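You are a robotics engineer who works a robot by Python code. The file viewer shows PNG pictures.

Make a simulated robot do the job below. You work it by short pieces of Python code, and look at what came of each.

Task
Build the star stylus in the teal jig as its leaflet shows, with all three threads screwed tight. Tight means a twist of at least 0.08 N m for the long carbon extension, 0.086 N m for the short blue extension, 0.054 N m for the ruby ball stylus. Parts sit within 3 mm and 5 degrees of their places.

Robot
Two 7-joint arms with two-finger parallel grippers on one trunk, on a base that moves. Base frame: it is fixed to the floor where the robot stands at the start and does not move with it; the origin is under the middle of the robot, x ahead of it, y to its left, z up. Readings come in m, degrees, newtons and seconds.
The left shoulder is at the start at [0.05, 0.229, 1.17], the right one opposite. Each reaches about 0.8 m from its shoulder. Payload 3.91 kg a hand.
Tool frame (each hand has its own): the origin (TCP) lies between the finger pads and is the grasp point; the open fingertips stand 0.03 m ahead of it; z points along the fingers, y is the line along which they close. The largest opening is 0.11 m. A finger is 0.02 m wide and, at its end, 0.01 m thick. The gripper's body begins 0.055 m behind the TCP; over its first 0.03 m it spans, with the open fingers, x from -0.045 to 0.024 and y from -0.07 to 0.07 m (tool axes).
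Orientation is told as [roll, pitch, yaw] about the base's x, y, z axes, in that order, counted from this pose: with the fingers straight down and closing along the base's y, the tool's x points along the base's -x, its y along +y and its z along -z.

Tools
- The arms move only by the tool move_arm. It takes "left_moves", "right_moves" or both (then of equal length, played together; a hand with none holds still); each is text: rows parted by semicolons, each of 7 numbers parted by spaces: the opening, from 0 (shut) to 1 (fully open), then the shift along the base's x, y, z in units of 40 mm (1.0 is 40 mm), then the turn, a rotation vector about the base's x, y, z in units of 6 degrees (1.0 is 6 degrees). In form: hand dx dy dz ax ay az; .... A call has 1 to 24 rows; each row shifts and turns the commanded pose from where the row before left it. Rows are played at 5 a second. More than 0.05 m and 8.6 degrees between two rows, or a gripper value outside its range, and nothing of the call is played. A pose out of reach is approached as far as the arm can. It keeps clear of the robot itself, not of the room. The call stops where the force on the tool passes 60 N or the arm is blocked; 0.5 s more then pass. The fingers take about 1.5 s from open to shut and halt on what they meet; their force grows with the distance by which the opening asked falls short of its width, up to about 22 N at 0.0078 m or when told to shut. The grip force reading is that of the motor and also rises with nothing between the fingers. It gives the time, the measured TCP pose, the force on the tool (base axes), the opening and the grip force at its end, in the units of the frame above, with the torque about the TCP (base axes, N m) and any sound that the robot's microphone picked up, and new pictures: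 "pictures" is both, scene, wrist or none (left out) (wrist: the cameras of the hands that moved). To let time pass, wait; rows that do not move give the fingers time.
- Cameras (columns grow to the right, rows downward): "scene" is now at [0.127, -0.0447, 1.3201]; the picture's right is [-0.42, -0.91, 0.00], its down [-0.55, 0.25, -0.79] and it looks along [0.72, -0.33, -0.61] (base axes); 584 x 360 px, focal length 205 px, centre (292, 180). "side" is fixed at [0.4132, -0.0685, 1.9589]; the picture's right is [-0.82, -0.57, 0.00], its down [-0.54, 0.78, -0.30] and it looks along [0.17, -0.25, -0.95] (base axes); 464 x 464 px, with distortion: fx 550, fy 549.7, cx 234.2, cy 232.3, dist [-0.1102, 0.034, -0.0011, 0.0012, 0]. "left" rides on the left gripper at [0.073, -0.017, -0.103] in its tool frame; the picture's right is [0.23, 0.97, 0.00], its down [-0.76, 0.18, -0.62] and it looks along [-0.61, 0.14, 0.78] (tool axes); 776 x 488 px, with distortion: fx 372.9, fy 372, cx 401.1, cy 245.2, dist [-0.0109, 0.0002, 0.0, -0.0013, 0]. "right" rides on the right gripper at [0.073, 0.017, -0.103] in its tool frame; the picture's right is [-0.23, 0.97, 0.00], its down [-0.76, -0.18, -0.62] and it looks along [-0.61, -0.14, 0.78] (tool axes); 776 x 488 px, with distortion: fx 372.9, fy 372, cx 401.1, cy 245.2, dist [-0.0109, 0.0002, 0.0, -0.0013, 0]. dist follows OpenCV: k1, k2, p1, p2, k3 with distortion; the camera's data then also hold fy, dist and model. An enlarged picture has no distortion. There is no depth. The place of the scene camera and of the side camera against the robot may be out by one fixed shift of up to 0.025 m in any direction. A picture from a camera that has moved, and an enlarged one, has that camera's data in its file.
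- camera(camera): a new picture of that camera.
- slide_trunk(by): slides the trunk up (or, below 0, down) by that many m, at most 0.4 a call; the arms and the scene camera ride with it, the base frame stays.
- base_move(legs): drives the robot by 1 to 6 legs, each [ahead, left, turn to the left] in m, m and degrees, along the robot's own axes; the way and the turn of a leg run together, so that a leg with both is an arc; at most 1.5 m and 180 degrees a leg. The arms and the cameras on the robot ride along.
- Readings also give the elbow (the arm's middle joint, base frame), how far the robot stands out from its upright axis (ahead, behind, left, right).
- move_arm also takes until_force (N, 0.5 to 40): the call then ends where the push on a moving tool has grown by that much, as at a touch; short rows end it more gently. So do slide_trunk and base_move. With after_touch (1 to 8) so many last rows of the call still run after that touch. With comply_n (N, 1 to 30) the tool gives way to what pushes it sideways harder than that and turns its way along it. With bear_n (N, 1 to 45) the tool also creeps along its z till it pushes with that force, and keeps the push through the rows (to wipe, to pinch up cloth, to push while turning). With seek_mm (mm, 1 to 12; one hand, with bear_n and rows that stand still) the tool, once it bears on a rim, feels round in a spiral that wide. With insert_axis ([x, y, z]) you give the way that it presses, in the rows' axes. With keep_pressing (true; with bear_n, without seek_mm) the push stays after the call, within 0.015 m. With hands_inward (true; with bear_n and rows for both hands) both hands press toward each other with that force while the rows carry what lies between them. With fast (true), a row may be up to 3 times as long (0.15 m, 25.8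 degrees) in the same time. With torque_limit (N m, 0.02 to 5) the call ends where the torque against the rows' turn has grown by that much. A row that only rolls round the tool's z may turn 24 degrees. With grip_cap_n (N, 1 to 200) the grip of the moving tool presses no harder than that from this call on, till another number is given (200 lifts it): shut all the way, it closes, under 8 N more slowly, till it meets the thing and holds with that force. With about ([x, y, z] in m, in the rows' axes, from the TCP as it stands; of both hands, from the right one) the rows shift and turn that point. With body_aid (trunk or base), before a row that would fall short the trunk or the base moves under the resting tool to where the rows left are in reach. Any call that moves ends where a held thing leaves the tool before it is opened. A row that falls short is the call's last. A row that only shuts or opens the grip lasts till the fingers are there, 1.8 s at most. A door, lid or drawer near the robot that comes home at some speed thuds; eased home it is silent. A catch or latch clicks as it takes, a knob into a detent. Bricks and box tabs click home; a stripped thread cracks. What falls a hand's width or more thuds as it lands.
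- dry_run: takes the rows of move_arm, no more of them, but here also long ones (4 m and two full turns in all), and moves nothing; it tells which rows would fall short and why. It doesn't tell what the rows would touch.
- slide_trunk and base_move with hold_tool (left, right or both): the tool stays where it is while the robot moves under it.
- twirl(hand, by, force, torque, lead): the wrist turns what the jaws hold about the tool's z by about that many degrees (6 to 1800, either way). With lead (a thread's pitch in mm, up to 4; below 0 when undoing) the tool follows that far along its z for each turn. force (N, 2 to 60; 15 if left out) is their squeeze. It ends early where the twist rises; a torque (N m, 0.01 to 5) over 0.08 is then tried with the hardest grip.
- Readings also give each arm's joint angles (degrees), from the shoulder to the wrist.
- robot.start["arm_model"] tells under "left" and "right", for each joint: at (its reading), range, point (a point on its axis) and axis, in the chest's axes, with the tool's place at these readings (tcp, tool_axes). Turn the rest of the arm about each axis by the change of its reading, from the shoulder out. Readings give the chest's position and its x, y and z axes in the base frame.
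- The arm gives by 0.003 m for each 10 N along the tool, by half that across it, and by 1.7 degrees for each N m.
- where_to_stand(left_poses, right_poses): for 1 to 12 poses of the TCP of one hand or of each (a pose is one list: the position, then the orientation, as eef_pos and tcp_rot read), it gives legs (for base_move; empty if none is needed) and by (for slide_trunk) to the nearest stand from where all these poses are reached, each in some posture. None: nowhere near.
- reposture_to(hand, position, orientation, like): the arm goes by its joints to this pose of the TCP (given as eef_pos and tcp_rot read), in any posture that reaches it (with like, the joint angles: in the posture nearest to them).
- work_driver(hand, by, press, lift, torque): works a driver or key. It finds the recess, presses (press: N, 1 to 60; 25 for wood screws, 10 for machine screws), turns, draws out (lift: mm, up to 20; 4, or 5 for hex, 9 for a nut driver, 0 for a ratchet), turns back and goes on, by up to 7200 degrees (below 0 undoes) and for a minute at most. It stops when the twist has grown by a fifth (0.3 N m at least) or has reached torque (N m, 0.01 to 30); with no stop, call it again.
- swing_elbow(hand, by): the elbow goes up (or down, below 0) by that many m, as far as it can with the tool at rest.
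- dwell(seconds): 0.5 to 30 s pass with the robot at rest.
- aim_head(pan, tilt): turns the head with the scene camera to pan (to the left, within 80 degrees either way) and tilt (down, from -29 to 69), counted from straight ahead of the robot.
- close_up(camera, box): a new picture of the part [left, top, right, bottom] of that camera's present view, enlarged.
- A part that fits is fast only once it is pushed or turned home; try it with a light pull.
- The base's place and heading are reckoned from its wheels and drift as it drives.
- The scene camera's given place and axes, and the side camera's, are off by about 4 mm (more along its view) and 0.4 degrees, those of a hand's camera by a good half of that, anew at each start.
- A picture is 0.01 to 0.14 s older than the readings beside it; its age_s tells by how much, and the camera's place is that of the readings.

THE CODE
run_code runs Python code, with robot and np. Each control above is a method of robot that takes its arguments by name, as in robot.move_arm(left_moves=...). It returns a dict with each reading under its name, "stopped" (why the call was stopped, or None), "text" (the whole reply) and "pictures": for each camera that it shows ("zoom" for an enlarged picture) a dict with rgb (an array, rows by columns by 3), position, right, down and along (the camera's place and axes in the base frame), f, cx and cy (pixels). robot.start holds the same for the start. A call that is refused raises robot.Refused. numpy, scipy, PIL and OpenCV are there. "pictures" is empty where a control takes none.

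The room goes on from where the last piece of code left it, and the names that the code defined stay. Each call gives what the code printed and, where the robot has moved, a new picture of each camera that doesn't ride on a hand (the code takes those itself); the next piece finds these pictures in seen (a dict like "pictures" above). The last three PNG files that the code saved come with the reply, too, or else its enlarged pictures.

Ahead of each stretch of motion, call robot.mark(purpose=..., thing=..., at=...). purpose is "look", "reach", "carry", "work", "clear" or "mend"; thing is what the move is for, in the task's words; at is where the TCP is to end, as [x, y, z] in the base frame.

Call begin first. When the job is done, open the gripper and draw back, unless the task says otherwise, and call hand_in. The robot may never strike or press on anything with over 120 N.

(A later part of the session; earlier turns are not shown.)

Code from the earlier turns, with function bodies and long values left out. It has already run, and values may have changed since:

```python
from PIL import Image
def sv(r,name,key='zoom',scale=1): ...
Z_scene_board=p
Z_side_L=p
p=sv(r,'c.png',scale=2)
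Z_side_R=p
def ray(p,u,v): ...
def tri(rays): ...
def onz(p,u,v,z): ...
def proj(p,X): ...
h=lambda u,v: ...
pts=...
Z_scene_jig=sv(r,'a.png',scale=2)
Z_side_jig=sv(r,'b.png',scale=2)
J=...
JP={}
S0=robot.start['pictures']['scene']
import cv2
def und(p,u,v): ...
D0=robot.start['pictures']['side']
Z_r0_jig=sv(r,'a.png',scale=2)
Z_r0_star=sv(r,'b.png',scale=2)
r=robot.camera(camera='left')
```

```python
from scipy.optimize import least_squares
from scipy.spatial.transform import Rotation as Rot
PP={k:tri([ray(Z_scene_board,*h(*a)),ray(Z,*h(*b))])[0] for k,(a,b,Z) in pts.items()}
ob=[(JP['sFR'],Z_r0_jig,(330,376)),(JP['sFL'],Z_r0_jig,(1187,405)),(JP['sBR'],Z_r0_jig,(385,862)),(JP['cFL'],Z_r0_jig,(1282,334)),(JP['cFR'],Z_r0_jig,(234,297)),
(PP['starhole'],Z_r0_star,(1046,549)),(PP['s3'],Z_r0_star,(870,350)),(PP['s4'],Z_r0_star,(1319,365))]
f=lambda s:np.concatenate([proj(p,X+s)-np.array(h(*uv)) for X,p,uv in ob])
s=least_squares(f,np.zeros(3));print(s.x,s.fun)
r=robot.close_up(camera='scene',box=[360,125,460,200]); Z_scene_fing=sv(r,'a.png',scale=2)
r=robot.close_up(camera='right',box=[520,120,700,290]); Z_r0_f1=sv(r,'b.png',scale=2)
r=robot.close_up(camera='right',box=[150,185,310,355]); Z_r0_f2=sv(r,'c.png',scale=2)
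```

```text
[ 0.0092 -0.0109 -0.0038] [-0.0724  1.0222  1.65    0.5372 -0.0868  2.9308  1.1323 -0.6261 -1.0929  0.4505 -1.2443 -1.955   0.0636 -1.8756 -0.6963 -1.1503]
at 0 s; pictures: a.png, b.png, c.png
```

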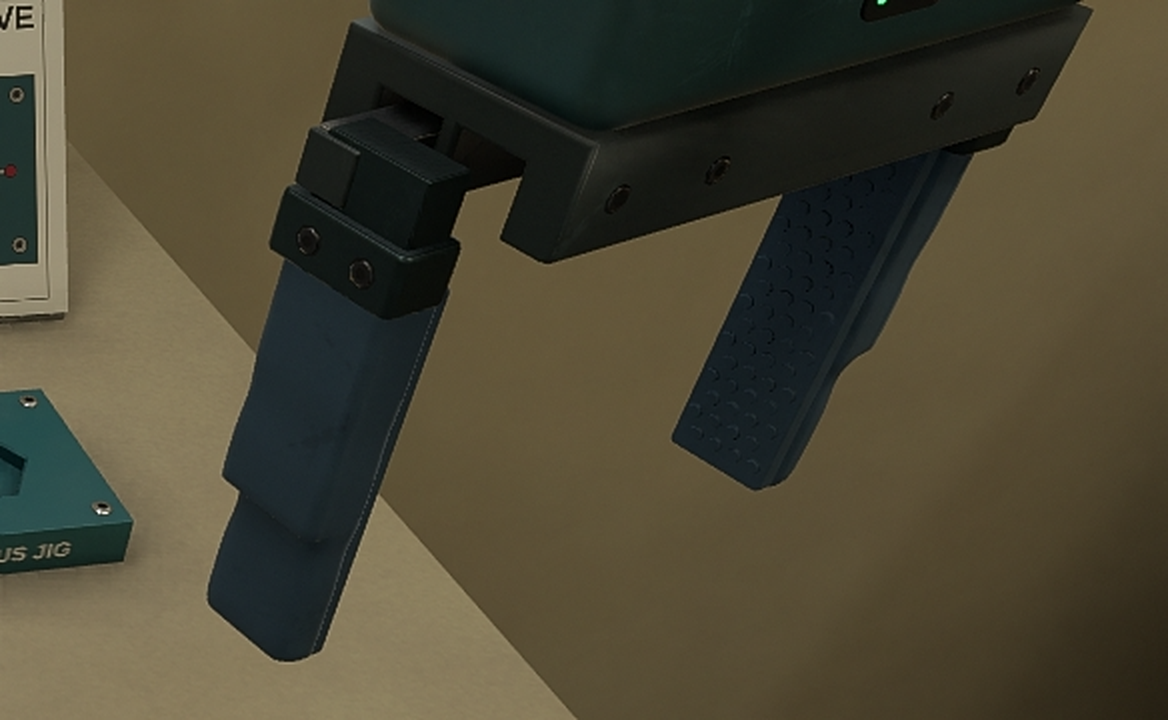

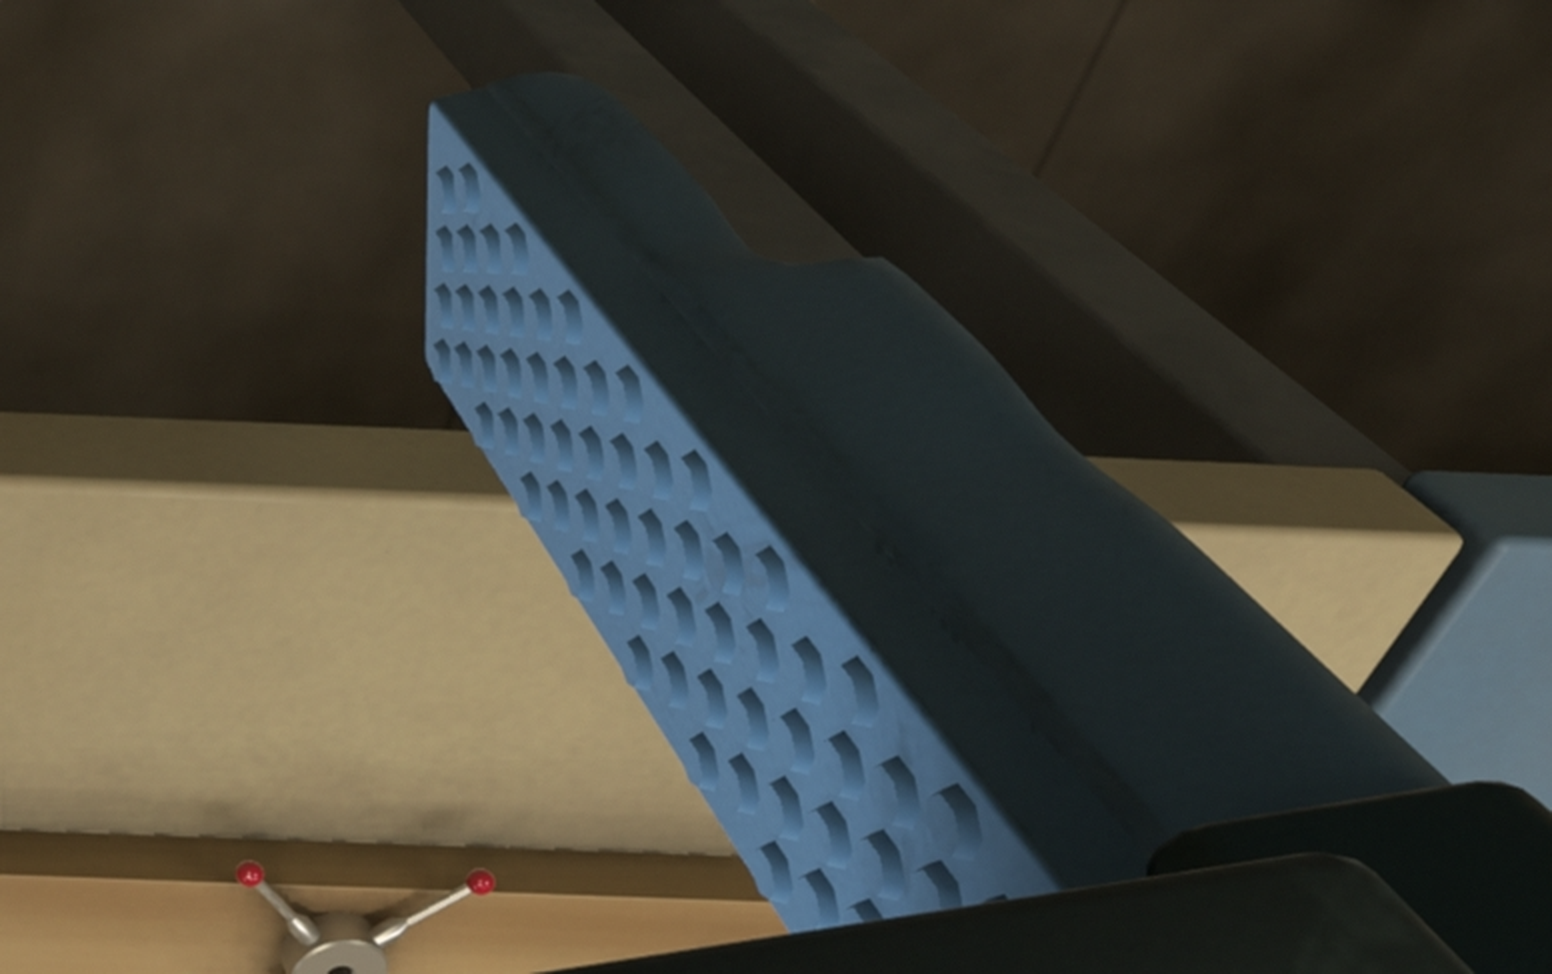

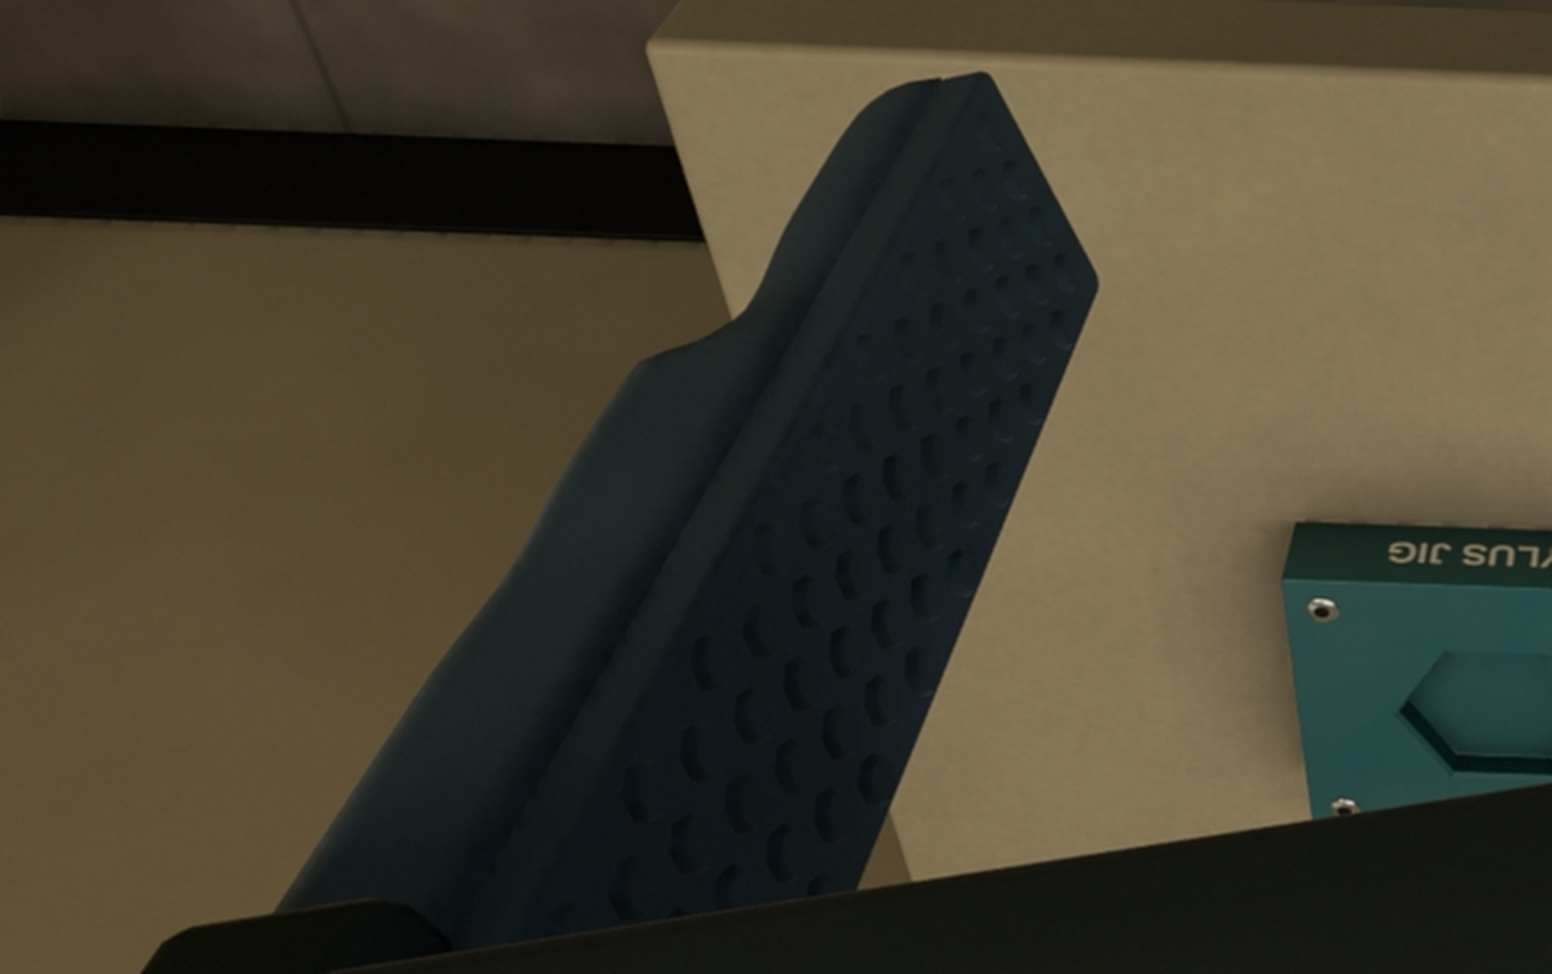

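```python
R0=np.diag([-1.,1,-1])
def Rt(rot): return Rot.from_euler('xyz',rot,degrees=True).as_matrix()@R0
st=robot.start
T=np.array(st['right_eef_pos']);Rr=Rt(st['right_tcp_rot']);print(repr(st['right_eef_pos']),st['right_tcp_rot'])
for p,uv,y in [(Z_r0_f1,(430,100),.055),(Z_r0_f1,(425,360),.055),(Z_r0_f1,(1060,886),.055),(Z_r0_f1,(790,932),.055),(Z_r0_f2,(988,68),-.055),(Z_r0_f2,(1101,284),-.055),(Z_r0_f2,(859,886),-.055)]:
    o,d=ray(p,*h(*uv));o=Rr.T@(o-T);d=Rr.T@d
    print(o+d*(y-o[1])/d[1])
print(o)
SH=s.x
jig0=np.mean([JP[k] for k in ['sBL','sBR','sFR','sFL']],0)+SH
print(jig0,{k:v+SH for k,v in PP.items()})
# hex corners
hx=[(472,524),(608,577),(625,724),(505,819),(366,766),(349,618)]
HX=np.array([onz(Z_side_L,*h(*q),0.893) for q in hx]);c=HX.mean(0);print(c,np.linalg.norm(HX-c,axis=1),np.degrees(np.arctan2(*(HX-c)[:,1::-1].T))%60)
S=np.array([PP[k] for k in ['s1','s2','s3','s4']]);c=S.mean(0);print(c,np.linalg.norm(S-c,axis=1),np.degrees(np.arctan2(*(S-c)[:,1::-1].T))%90)
poses=[[0.742,-0.158,0.95,0,0,-16],[0.742,-0.158,1.03,0,0,-16],[0.682,-0.157,0.905,0,0,14],[0.61,-0.49,0.91,0,0,14],[0.61,-0.49,1.12,0,0,-16],[0.61,-0.49,1.05,0,0,60],[0.61,-0.49,1.05,0,0,-60]]
print(robot.where_to_stand(right_poses=poses)['text'])
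```

```text
[0.3185, -0.3596, 1.1197] [0.0, 0.0, 0.0]
[0.014 0.055 0.018]
[-0.0037  0.055   0.0181]
[ 0.0143  0.055  -0.0497]
[-0.0036  0.055  -0.0341]
[ 0.0073 -0.055   0.0317]
[-0.0128 -0.055   0.0315]
[-0.0127 -0.055  -0.026 ]
[ 0.073   0.0177 -0.1018]
[ 0.6095 -0.4889  0.88  ] {'hexstud': array([ 0.6817, -0.1567,  0.8948]), 'carbtop': array([ 0.742 , -0.1582,  0.9593]), 'bluetop': array([ 0.7265, -0.2104,  0.9046]), 'ruby': array([ 0.711 , -0.2624,  0.9263]), 'disc': array([ 0.6961, -0.3146,  0.9256]), 'starhole': array([ 0.6195, -0.2533,  0.883 ]), 's1': array([ 0.6516, -0.2357,  0.8778]), 's2': array([ 0.6371, -0.2852,  0.8785]), 's3': array([ 0.5872, -0.271 ,  0.8786]), 's4': array([ 0.6017, -0.2214,  0.8783]), 'peg': array([ 0.6412, -0.2733,  0.8899])}
[ 0.6716 -0.1463  0.893 ] [0.0244 0.0242 0.0241 0.0243 0.0243 0.0243] [13.4633 14.1725 13.7993 14.1355 14.3385 14.0692]
[ 0.6102 -0.2424  0.8821] [0.0367 0.0365 0.0367 0.0365] [28.7744 29.0781 28.7641 29.0703]
legs: [[0.225, 0.0, 0.0]]
by: 0.0
at 0 s; pictures: scene, side
```

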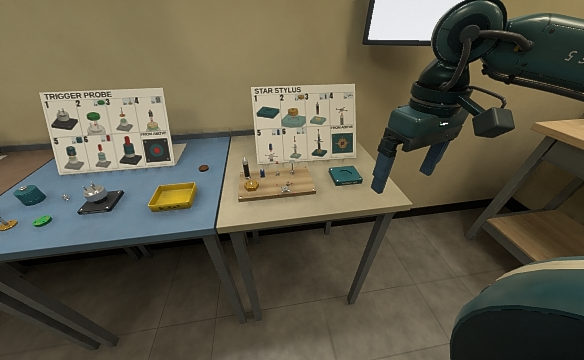

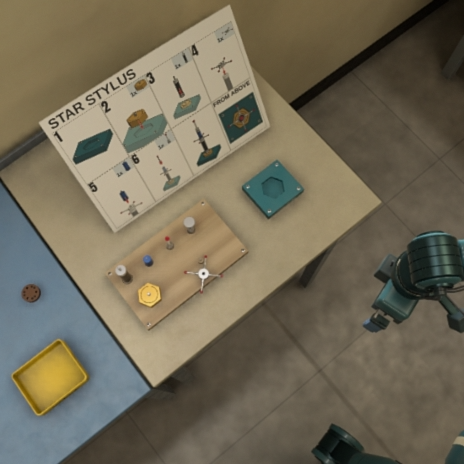

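```python
from scipy import ndimage as ndi
SZ={'scene':(584,360),'side':(464,464),'right':(776,488),'left':(776,488)}
def projd(p,X):
    q=np.array(X)-p['position']; w=q@p['along']; x=(q@p['right'])/w; y=(q@p['down'])/w
    if 'dist' in p:
        k1,k2,p1,p2,k3=p['dist'];r2=x*x+y*y;k=1+k1*r2+k2*r2*r2
        x,y=x*k+2*p1*x*y+p2*(r2+2*x*x),y*k+p1*(r2+2*y*y)+2*p2*x*y
    return np.array([p['cx']+p['f']*x,p['cy']+p.get('fy',p['f'])*y])
def full(cam): return robot.camera(camera=cam)['pictures'][cam]
def zuv(cam,u,v,k=6):
    W,H=SZ[cam];w,hh=W/k/2,H/k/2
    u=min(max(u,w),W-w);v=min(max(v,hh),H-hh)
    p=robot.close_up(camera=cam,box=[int(round(u-w)),int(round(v-hh)),int(round(u+w)),int(round(v+hh))])['pictures']['zoom'];p['cam']=cam;return p
def zoomat(cam,X,k=6,F=None):
    F=F or full(cam);return zuv(cam,*projd(F,X),k)
def save(p,name,scale=2):
    im=Image.fromarray(p['rgb'] if isinstance(p,dict) else p)
    im.resize((int(im.width*scale),int(im.height*scale)),Image.LANCZOS).save(name)
def findscrew(p,X,search=0.006,uv=None):
    uv=proj(p,X) if uv is None else np.array(uv); s=p['f']/((X-p['position'])@p['along'])
    g=p['rgb'].astype(float); g=g[...,0]*.5+g[...,1]*.5
    a=ndi.gaussian_filter(g,0.0008*s); b=ndi.gaussian_filter(g,0.0022*s)
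    yy,xx=np.mgrid[:g.shape[0],:g.shape[1]]
    d=np.where(np.hypot(xx-uv[0],yy-uv[1])<search*s,a/b,9); j,i=np.unravel_index(d.argmin(),d.shape)
    rr=np.hypot(xx-i,yy-j); lo=np.median(g[rr<max(1.1,0.0007*s)]); hi=np.percentile(g[(rr>0.002*s)&(rr<0.003*s)],25); th=(lo+hi)/2
    L,n=ndi.label((ndi.gaussian_filter(g,0.6)<th)&(rr<0.0028*s)); m=ndi.binary_fill_holes(L==L[j,i]); md=ndi.binary_dilation(m)
    w=np.clip((hi-g)/(hi-lo),0,1)*md; w[ndi.binary_erosion(m)]=1
    return np.array([(w*xx).sum(),(w*yy).sum()])/w.sum()
def crop(p,uv,r=30,out=240,marks=()):
    k=out/(2*r);M=np.array([[k,0,out/2-k*uv[0]],[0,k,out/2-k*uv[1]]])
    im=cv2.warpAffine(p['rgb'],M,(out,out),flags=cv2.INTER_CUBIC)
    cv2.drawMarker(im,(out//2,out//2),(0,255,0),cv2.MARKER_CROSS,14,1);return im
def sheet(ims,n=6):
    while len(ims)%n: ims=ims+[ims[0]*0]
    return np.vstack([np.hstack(ims[i:i+n]) for i in range(0,len(ims),n)])
LM0={k:JP[k] for k in ['sBL','sBR','sFR','sFL']}
for k,uv in {'bBL':(128,301),'bBR':(952,226),'bFR':(1057,512),'bFL':(109,610)}.items(): LM0[k]=onz(Z_scene_board,*h(*uv),0.878)
OBS=[];ims=[]
for cam in ['scene','side']:
    F=full(cam)
    for k,X in LM0.items():
        p=zoomat(cam,X,F=F);uv=findscrew(p,X);OBS.append((cam,'v0',k,p,uv));ims.append(crop(p,uv,15,180))
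F=full('right')
for k in ['sFR','sFL','bFR']:
    X=LM0[k]+SH;p=zoomat('right',X,F=F);uv=findscrew(p,X);OBS.append(('right','v0',k,p,uv));ims.append(crop(p,uv,25,180))
save(sheet(ims,8),'a.png',1)
```

```text
at 0 s; pictures: a.png
```

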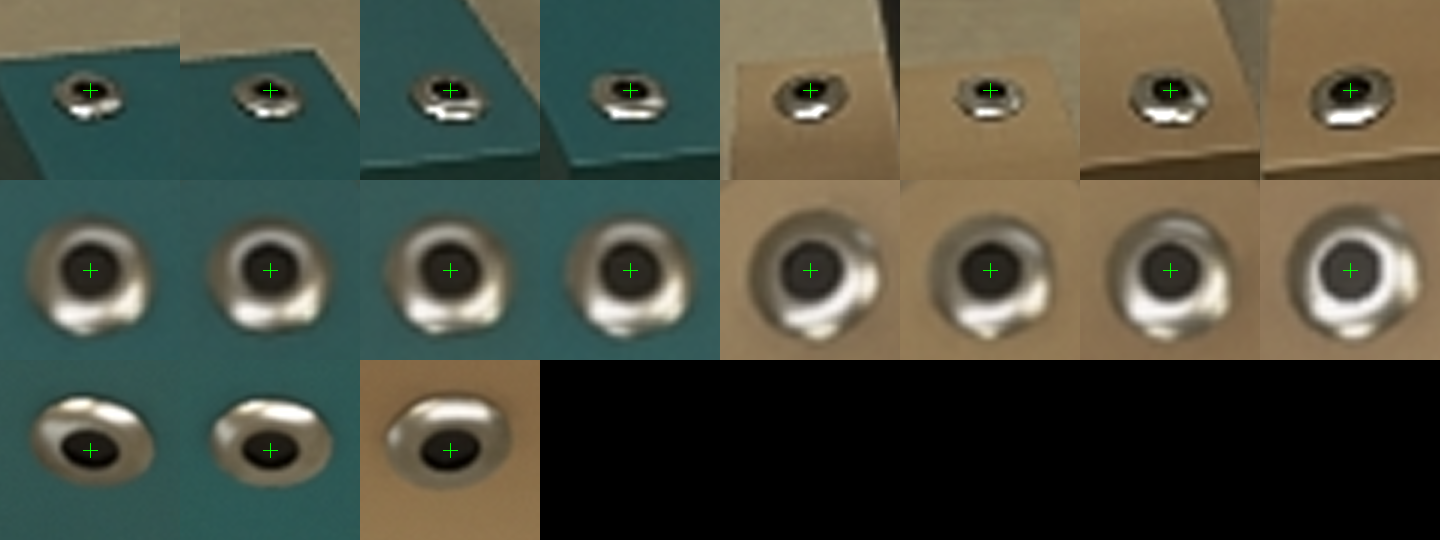

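```python
def findball(p,X,search=0.008):
    uv=proj(p,X); s=p['f']/((X-p['position'])@p['along'])
    c=p['rgb'].astype(float); red=(c[...,0]-c[...,1])/(c[...,0]+c[...,1]+10)
    yy,xx=np.mgrid[:red.shape[0],:red.shape[1]]
    m=(red>0.4)&(np.hypot(xx-uv[0],yy-uv[1])<(search+0.004)*s)
    L,n=ndi.label(ndi.binary_closing(m,iterations=2)); m=L==(np.argmax(np.bincount(L.ravel())[1:])+1)
    hull=cv2.convexHull(np.argwhere(m)[:,::-1].astype(np.int32));M=cv2.moments(hull)
    return np.array([M['m10'],M['m01']])/M['m00']
ims=[]
for k in ['s1','s2','s3','s4','ruby']: LM0[k]=PP[k]
for cam in ['scene','side']:
    F=full(cam)
    for k in ['s1','s2','s3','s4','ruby']:
        X=LM0[k];p=zoomat(cam,X,F=F);uv=findball(p,X);OBS.append((cam,'v0',k,p,uv));ims.append(crop(p,uv,20,120))
F=full('right')
for k in ['s3','s4']:
    X=LM0[k]+SH;p=zoomat('right',X,F=F);uv=findball(p,X);OBS.append(('right','v0',k,p,uv));ims.append(crop(p,uv,25,120))
save(sheet(ims,6),'a.png',1)
VIEW={'v0':dict(F=F,r=robot.start)}
robot.mark(purpose='reach',thing='hex base of the star stylus',at=[0.5235,-0.44,1.12])
r=robot.base_move(legs=[[0.205,-0.08,0]]);print(r['text']);last=r
F=full('right');save(F,'b.png',2);print({k:v for k,v in F.items() if k!='rgb'})
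```

```text
time_s: 1.5
left_eef_pos: [0.4986, 0.2492, 1.0905]
left_tcp_rot: [0.1, 0.2, 0.1]
left_force: [0.2, -1.3, 0.1]
left_torque: [0.01, 0.03, 0.02]
left_grip_width: 0.1098
left_gripper_force: 0.0
left_joint angles: [7.1, 116.0, 6.3, 131.5, -61.6, 83.0, -140.5]
left_elbow: [0.2533, 0.4276, 1.3082]
right_eef_pos: [0.5257, -0.4387, 1.1181]
right_tcp_rot: [0.1, 0.2, 0.1]
right_force: [1.2, 0.6, -0.7]
right_torque: [-0.02, 0.06, -0.01]
right_grip_width: 0.1101
right_gripper_force: 0.1
right_joint angles: [-6.9, 103.7, 28.2, 122.2, -66.9, 99.9, -141.5]
right_elbow: [0.2849, -0.6064, 1.2512]
trunk travel left (down, up): [-0.39, 0.113]
robot x, y, heading: [0.1989, -0.0776, 0.0]
stands out: [0.37, 0.295, 0.58, 0.598]
chest position: [0.2053, -0.0813, 1.1701]
chest axes: [[1.0, 0.0022, -0.0027], [-0.0022, 1.0, 0.0009], [0.0027, -0.0009, 1.0]]
head pan, tilt: [-24.6, 37.5]
{'position': array([ 0.4534, -0.4241,  1.2208]), 'right': array([ 0.226 ,  0.9741, -0.0003]), 'down': array([ 0.7642, -0.1771,  0.6201]), 'along': array([ 0.6041, -0.1404, -0.7844]), 'f': 372.9, 'cx': 401.1, 'cy': 245.2, 'fy': 372.0, 'dist': array([-0.0109,  0.0002,  0.    , -0.0013,  0.    ]), 'model': 'radial', 'age_s': 0.041}
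at 2 s; pictures: scene, side, a.png, b.png
```

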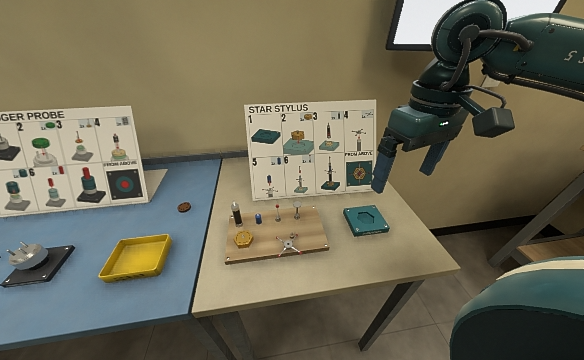

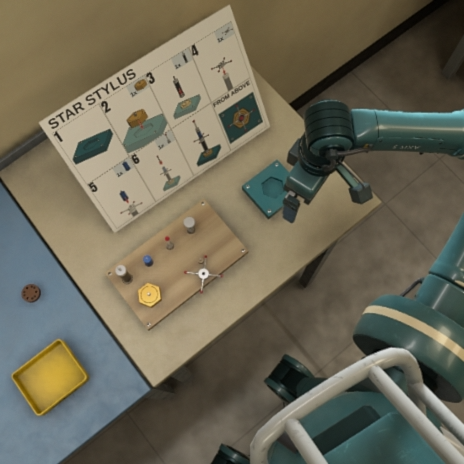

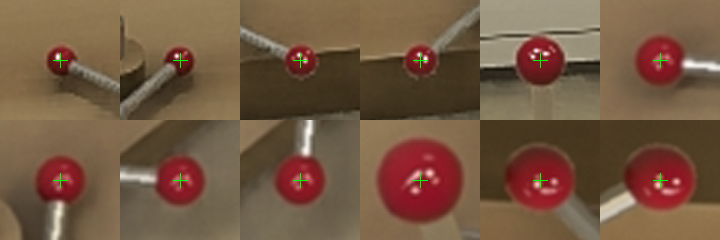

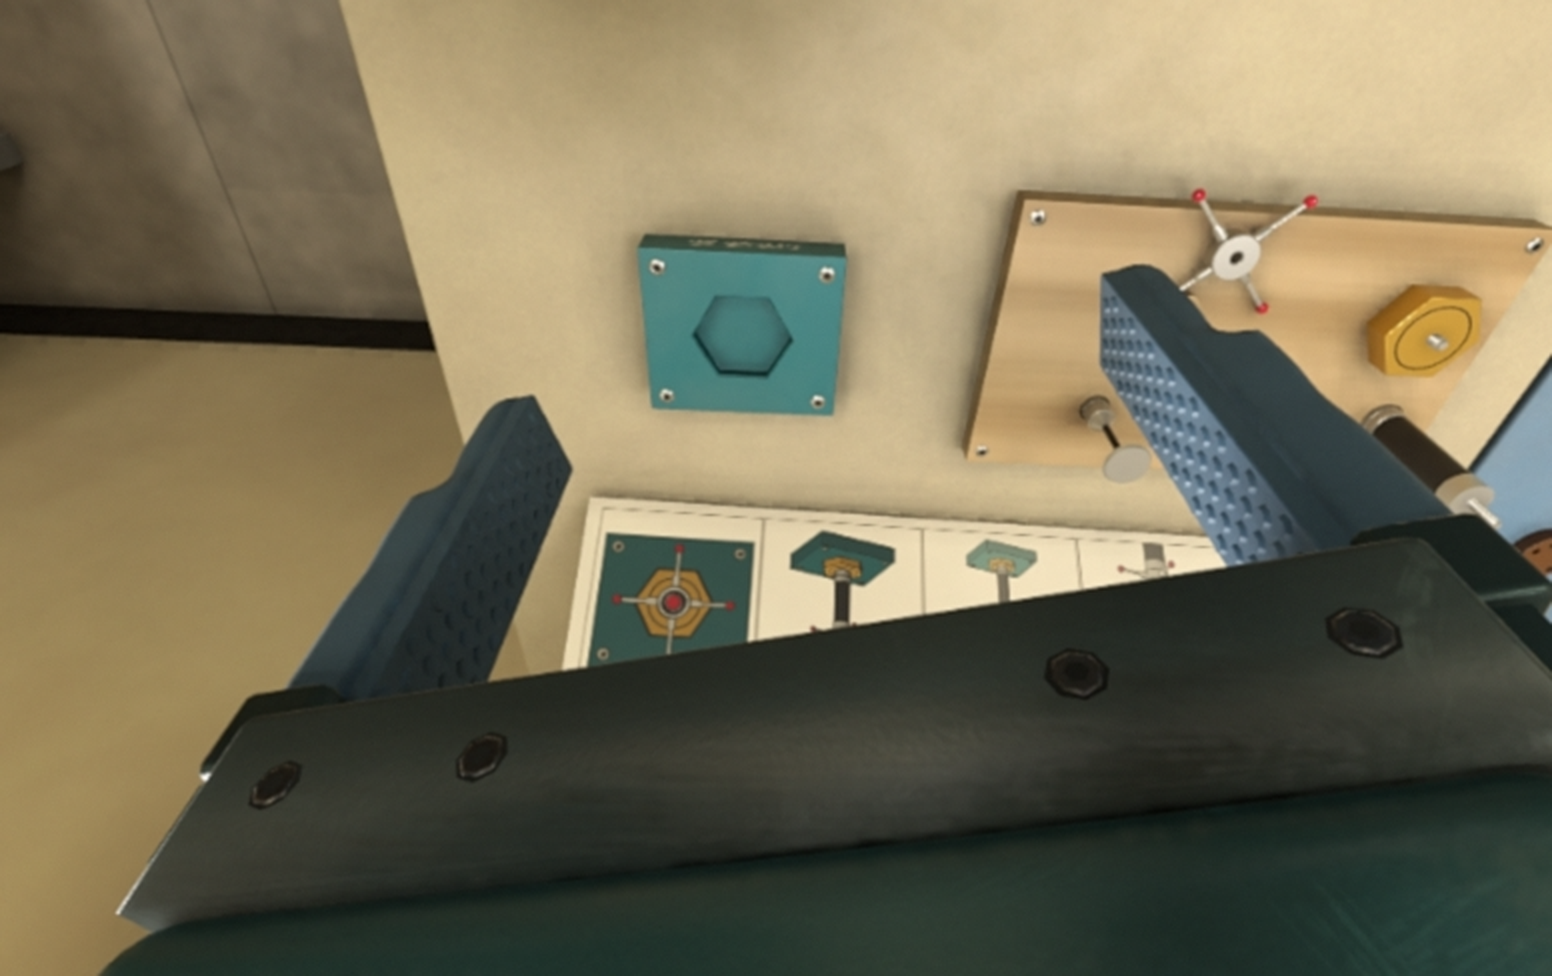

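```python
def collect(cam,view,keys,off=np.zeros(3),LM=None,search=0.008):
    F=full(cam);ims=[]
    for k in keys:
        X=(LM or LM0)[k]+off;p=zoomat(cam,X,F=F)
        uv=findball(p,X,search) if k in ['s1','s2','s3','s4','ruby'] else findscrew(p,X,search)
        OBS.append((cam,view,k,p,uv));s=p['f']/((X-p['position'])@p['along']);ims.append(crop(p,uv,0.007*s,120))
    return ims
SCR=['sBL','sBR','sFR','sFL','bBL','bBR','bFR','bFL']
ims=collect('scene','v1',SCR+['s1','s2','s3','s4','ruby'],search=0.005)
ims+=collect('right','v1',['sBL','sBR','sFR','sFL','bBR','bFR','bFL','s1','s3','s4'],SH,search=0.006)
save(sheet(ims,8),'a.png',1)
VIEW['v1']=dict(F=full('right'),r=last)
print(full('scene')['position'],VIEW['v1']['F']['position'],OBS[-1][3]['position'])
Z1_jig=zoomat('right',jig0,5);save(Z1_jig,'b.png')
Z1_hex=zoomat('right',PP['hexstud']+SH,6);save(Z1_hex,'c.png')
```

```text
[ 0.3329 -0.1255  1.3197] [ 0.4534 -0.4241  1.2208] [ 0.4534 -0.4241  1.2208]
at 2 s; pictures: a.png, b.png, c.png
```

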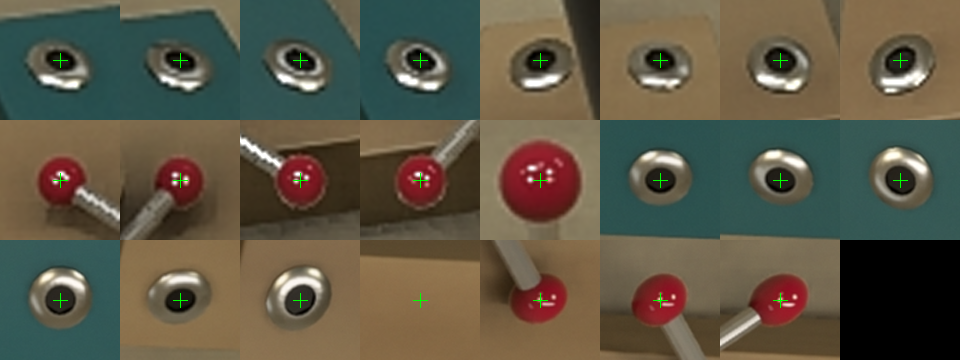

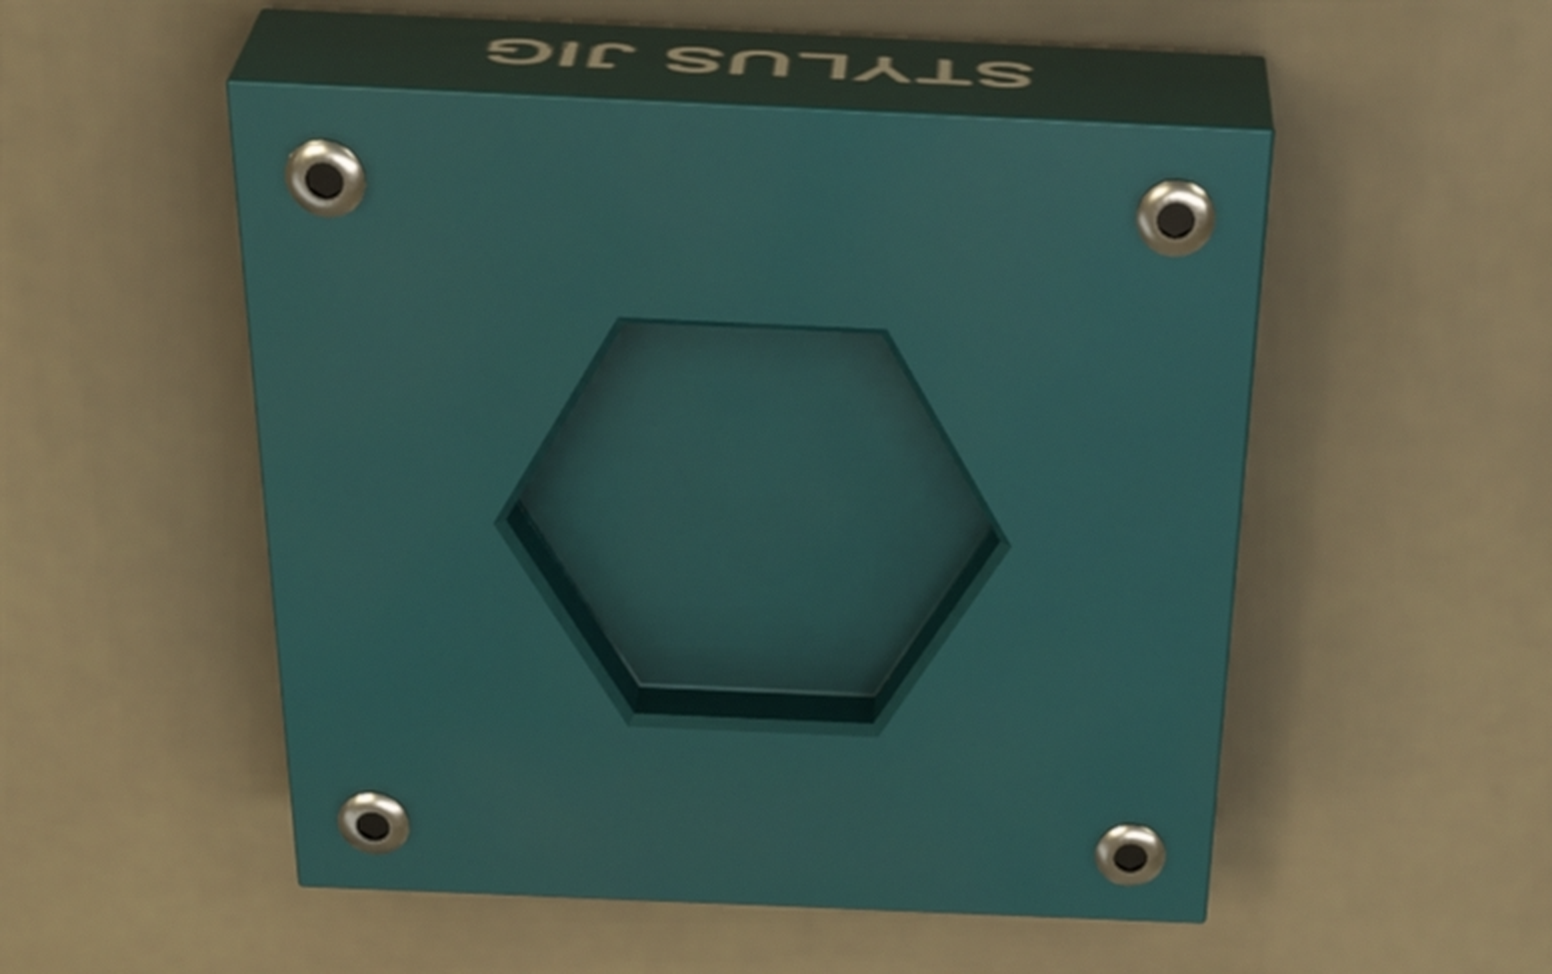

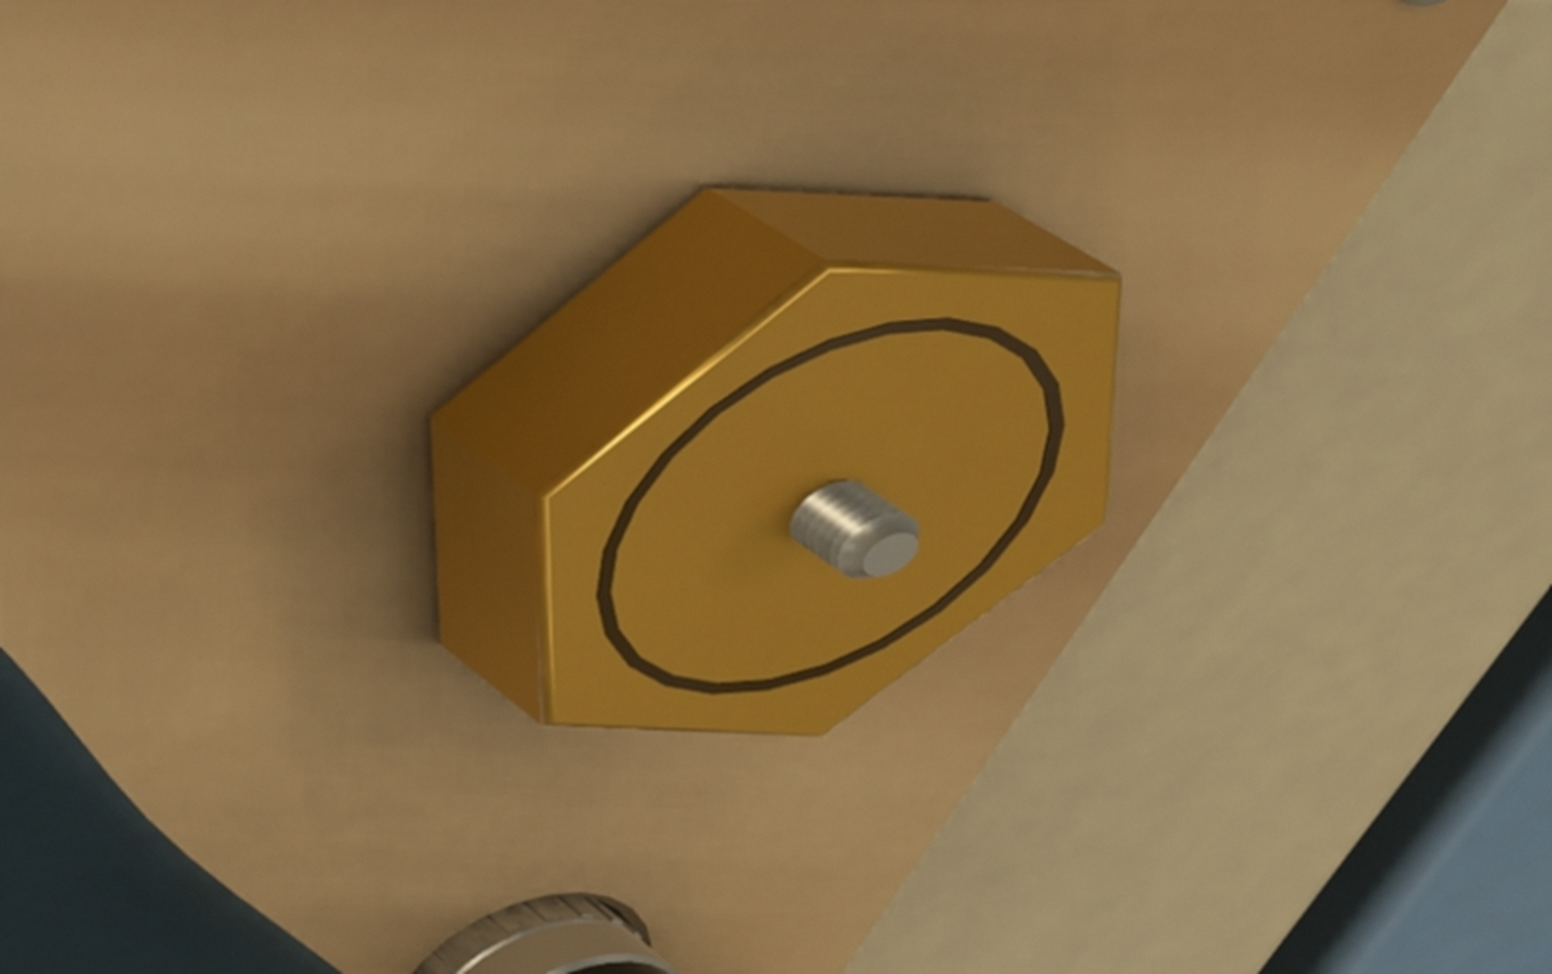

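```python
OBS=[o for o in OBS if not(o[0]=='right' and o[1]=='v1' and o[2]=='bFL')]
def camR(p):
    U,_,V=np.linalg.svd(np.stack([p['right'],p['down'],p['along']],1));return U@V
def withpose(p,c,R):
    q=dict(p);q['position']=c;q['right'],q['down'],q['along']=R.T;return q
def corr(p,d): return withpose(p,p['position']+d[:3],Rot.from_rotvec(d[3:6]).as_matrix()@camR(p))
def rect(c,yaw,a,b,pre):
    u=np.array([np.cos(yaw),np.sin(yaw),0]);v=np.array([-np.sin(yaw),np.cos(yaw),0])
    return {pre+'BL':c+a*u+b*v,pre+'BR':c+a*u-b*v,pre+'FR':c-a*u-b*v,pre+'FL':c-a*u+b*v}
BALLS=['s1','s2','s3','s4','ruby']
def BA(verbose=True):
    views=sorted({(o[0],o[1]) for o in OBS})
    x0=np.concatenate([jig0,[np.radians(-16),.0354,.0403],np.mean([LM0[k] for k in SCR[4:]],0)+SH,[np.radians(-16),.06,.11]]+[LM0[k]+SH for k in BALLS]+[SH,np.zeros(3),np.zeros(3)]+[np.r_[SH*(v[0]!='right'),0,0,0] for v in views])
    def un(x):
        L={**rect(x[:3],*x[3:6],'s'),**rect(x[6:9],*x[9:12],'b')}
        for i,k in enumerate(BALLS):L[k]=x[12+3*i:15+3*i]
        return L,x[27:30],x[30:33],x[33:36],{v:x[36+6*i:42+6*i] for i,v in enumerate(views)}
    def f(x):
        L,sh,odo,hc,D=un(x);res=[]
        for cam,v,k,p,uv in OBS: res.append((proj(corr(p,D[(cam,v)]),L[k])-uv)/(0.3 if cam!='right' else 0.5))
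        for (cam,v),d in D.items():
            o=odo*(v=='v0')
            if cam=='right': res+= [(d[:3]-o-hc)/0.0015,d[3:]/0.005]
            else: res+=[(d[:3]-o-sh)/0.004,d[3:]/0.007]
        res+=[(D[('scene','v0')][:3]-odo-D[('scene','v1')][:3])/0.0015,odo/np.array([.004,.004,.0002]),hc/0.002]
        return np.concatenate(res)
    s=least_squares(f,x0,x_scale=0.001,loss='soft_l1',f_scale=2);L,sh,odo,hc,D=un(s.x)
    if verbose:
        print('jig',s.x[:3],np.degrees(s.x[3]),s.x[4:6]*2000,'board',s.x[6:9],np.degrees(s.x[9]),s.x[10:12]*2000);print('sh',sh,'odo',odo,'hc',hc)
        for v,d in D.items():
            e=[proj(corr(p,d),L[k])-uv for cam,vv,k,p,uv in OBS if (cam,vv)==v]
            print(v,d[:3]*1000,np.degrees(d[3:]),'rms px',np.sqrt(np.mean(np.square(e))).round(2))
    return L,D,s.x
LM,DC,XB=BA()
p=zoomat('right',LM['bFL'],F=corr(full('right'),DC[('right','v1')]));uv=findscrew(corr(p,DC[('right','v1')]),LM['bFL'],0.003);print(uv,proj(corr(p,DC[('right','v1')]),LM['bFL']))
OBS.append(('right','v1','bFL',p,uv));save(crop(p,uv),'a.png',1)
LM,DC,XB=BA()
print({k:LM[k] for k in BALLS})
```

```text
jig [ 0.617  -0.4934  0.8736] -15.86475948289981 [71.9738 81.9548] board [ 0.688  -0.2434  0.8696] -15.871575521160269 [133.9972 243.9115]
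sh [ 0.0106 -0.0075  0.0026] odo [ 0.0003 -0.0009  0.    ] hc [ 0. -0. -0.]
('right', 'v0') [ 0.502  -1.6081 -0.1404] [-0.0189 -0.0545  0.0115] rms px 0.12
('right', 'v1') [-0.2497  0.7122  0.141 ] [-0.0297  0.0632 -0.0397] rms px 0.12
('scene', 'v0') [10.4536 -9.6941  2.662 ] [ 0.2703  0.3142 -0.133 ] rms px 0.07
('scene', 'v1') [10.439  -9.1444  2.4982] [ 0.2544  0.295  -0.1775] rms px 0.06
('side', 'v0') [11.4357 -5.3629  2.6135] [-0.1934 -0.1115  0.1892] rms px 0.11
[724.7526 240.7975] [723.9076 241.2735]
jig [ 0.617  -0.4935  0.8737] -15.864665372998626 [71.9784 81.9464] board [ 0.6881 -0.2435  0.8697] -15.86369730637546 [134.0106 243.9046]
sh [ 0.0106 -0.0077  0.0027] odo [ 0.0003 -0.0009 -0.    ] hc [-0. -0.  0.]
('right', 'v0') [ 0.574  -1.6644 -0.1506] [-0.0301 -0.0631  0.0093] rms px 0.12
('right', 'v1') [-0.2905  0.7308  0.1505] [-0.0487  0.0421 -0.0475] rms px 0.12
('scene', 'v0') [10.4418 -9.9095  2.6959] [ 0.2699  0.3078 -0.1247] rms px 0.07
('scene', 'v1') [10.4284 -9.3361  2.5611] [ 0.2557  0.2881 -0.1698] rms px 0.06
('side', 'v0') [11.4014 -5.6544  2.6996] [-0.1867 -0.1155  0.1951] rms px 0.11
{'s1': array([ 0.6588, -0.2357,  0.8738]), 's2': array([ 0.6444, -0.2861,  0.8738]), 's3': array([ 0.5941, -0.2717,  0.8737]), 's4': array([ 0.6084, -0.2214,  0.8737]), 'ruby': array([ 0.7188, -0.2626,  0.9229])}
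at 2 s; pictures: a.png
```

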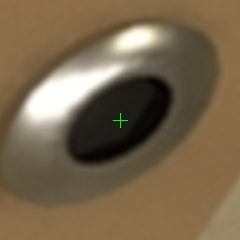

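```python
def C(p,view='v1',cam=None): 
    cam=cam or p['cam'];return corr(p,DC[(cam,'v0' if cam=='side' else view)])
def repose(p,q): return withpose(p,q['position'],camR(q))
Fr=C(full('right'),cam='right');Fs=C(full('scene'),cam='scene')
Zs_f=C(zuv('scene',410,165,6));save(Zs_f,'a.png',2.5)
Zs_b1=C(zoomat('scene',[0.72,-0.19,0.90],6,F=Fs));save(Zs_b1,'b.png',2.5)
Zs_b2=C(zoomat('scene',[0.68,-0.265,0.885],6,F=Fs));save(Zs_b2,'c.png',2.5)
```

```text
at 2 s; pictures: a.png, b.png, c.png
```

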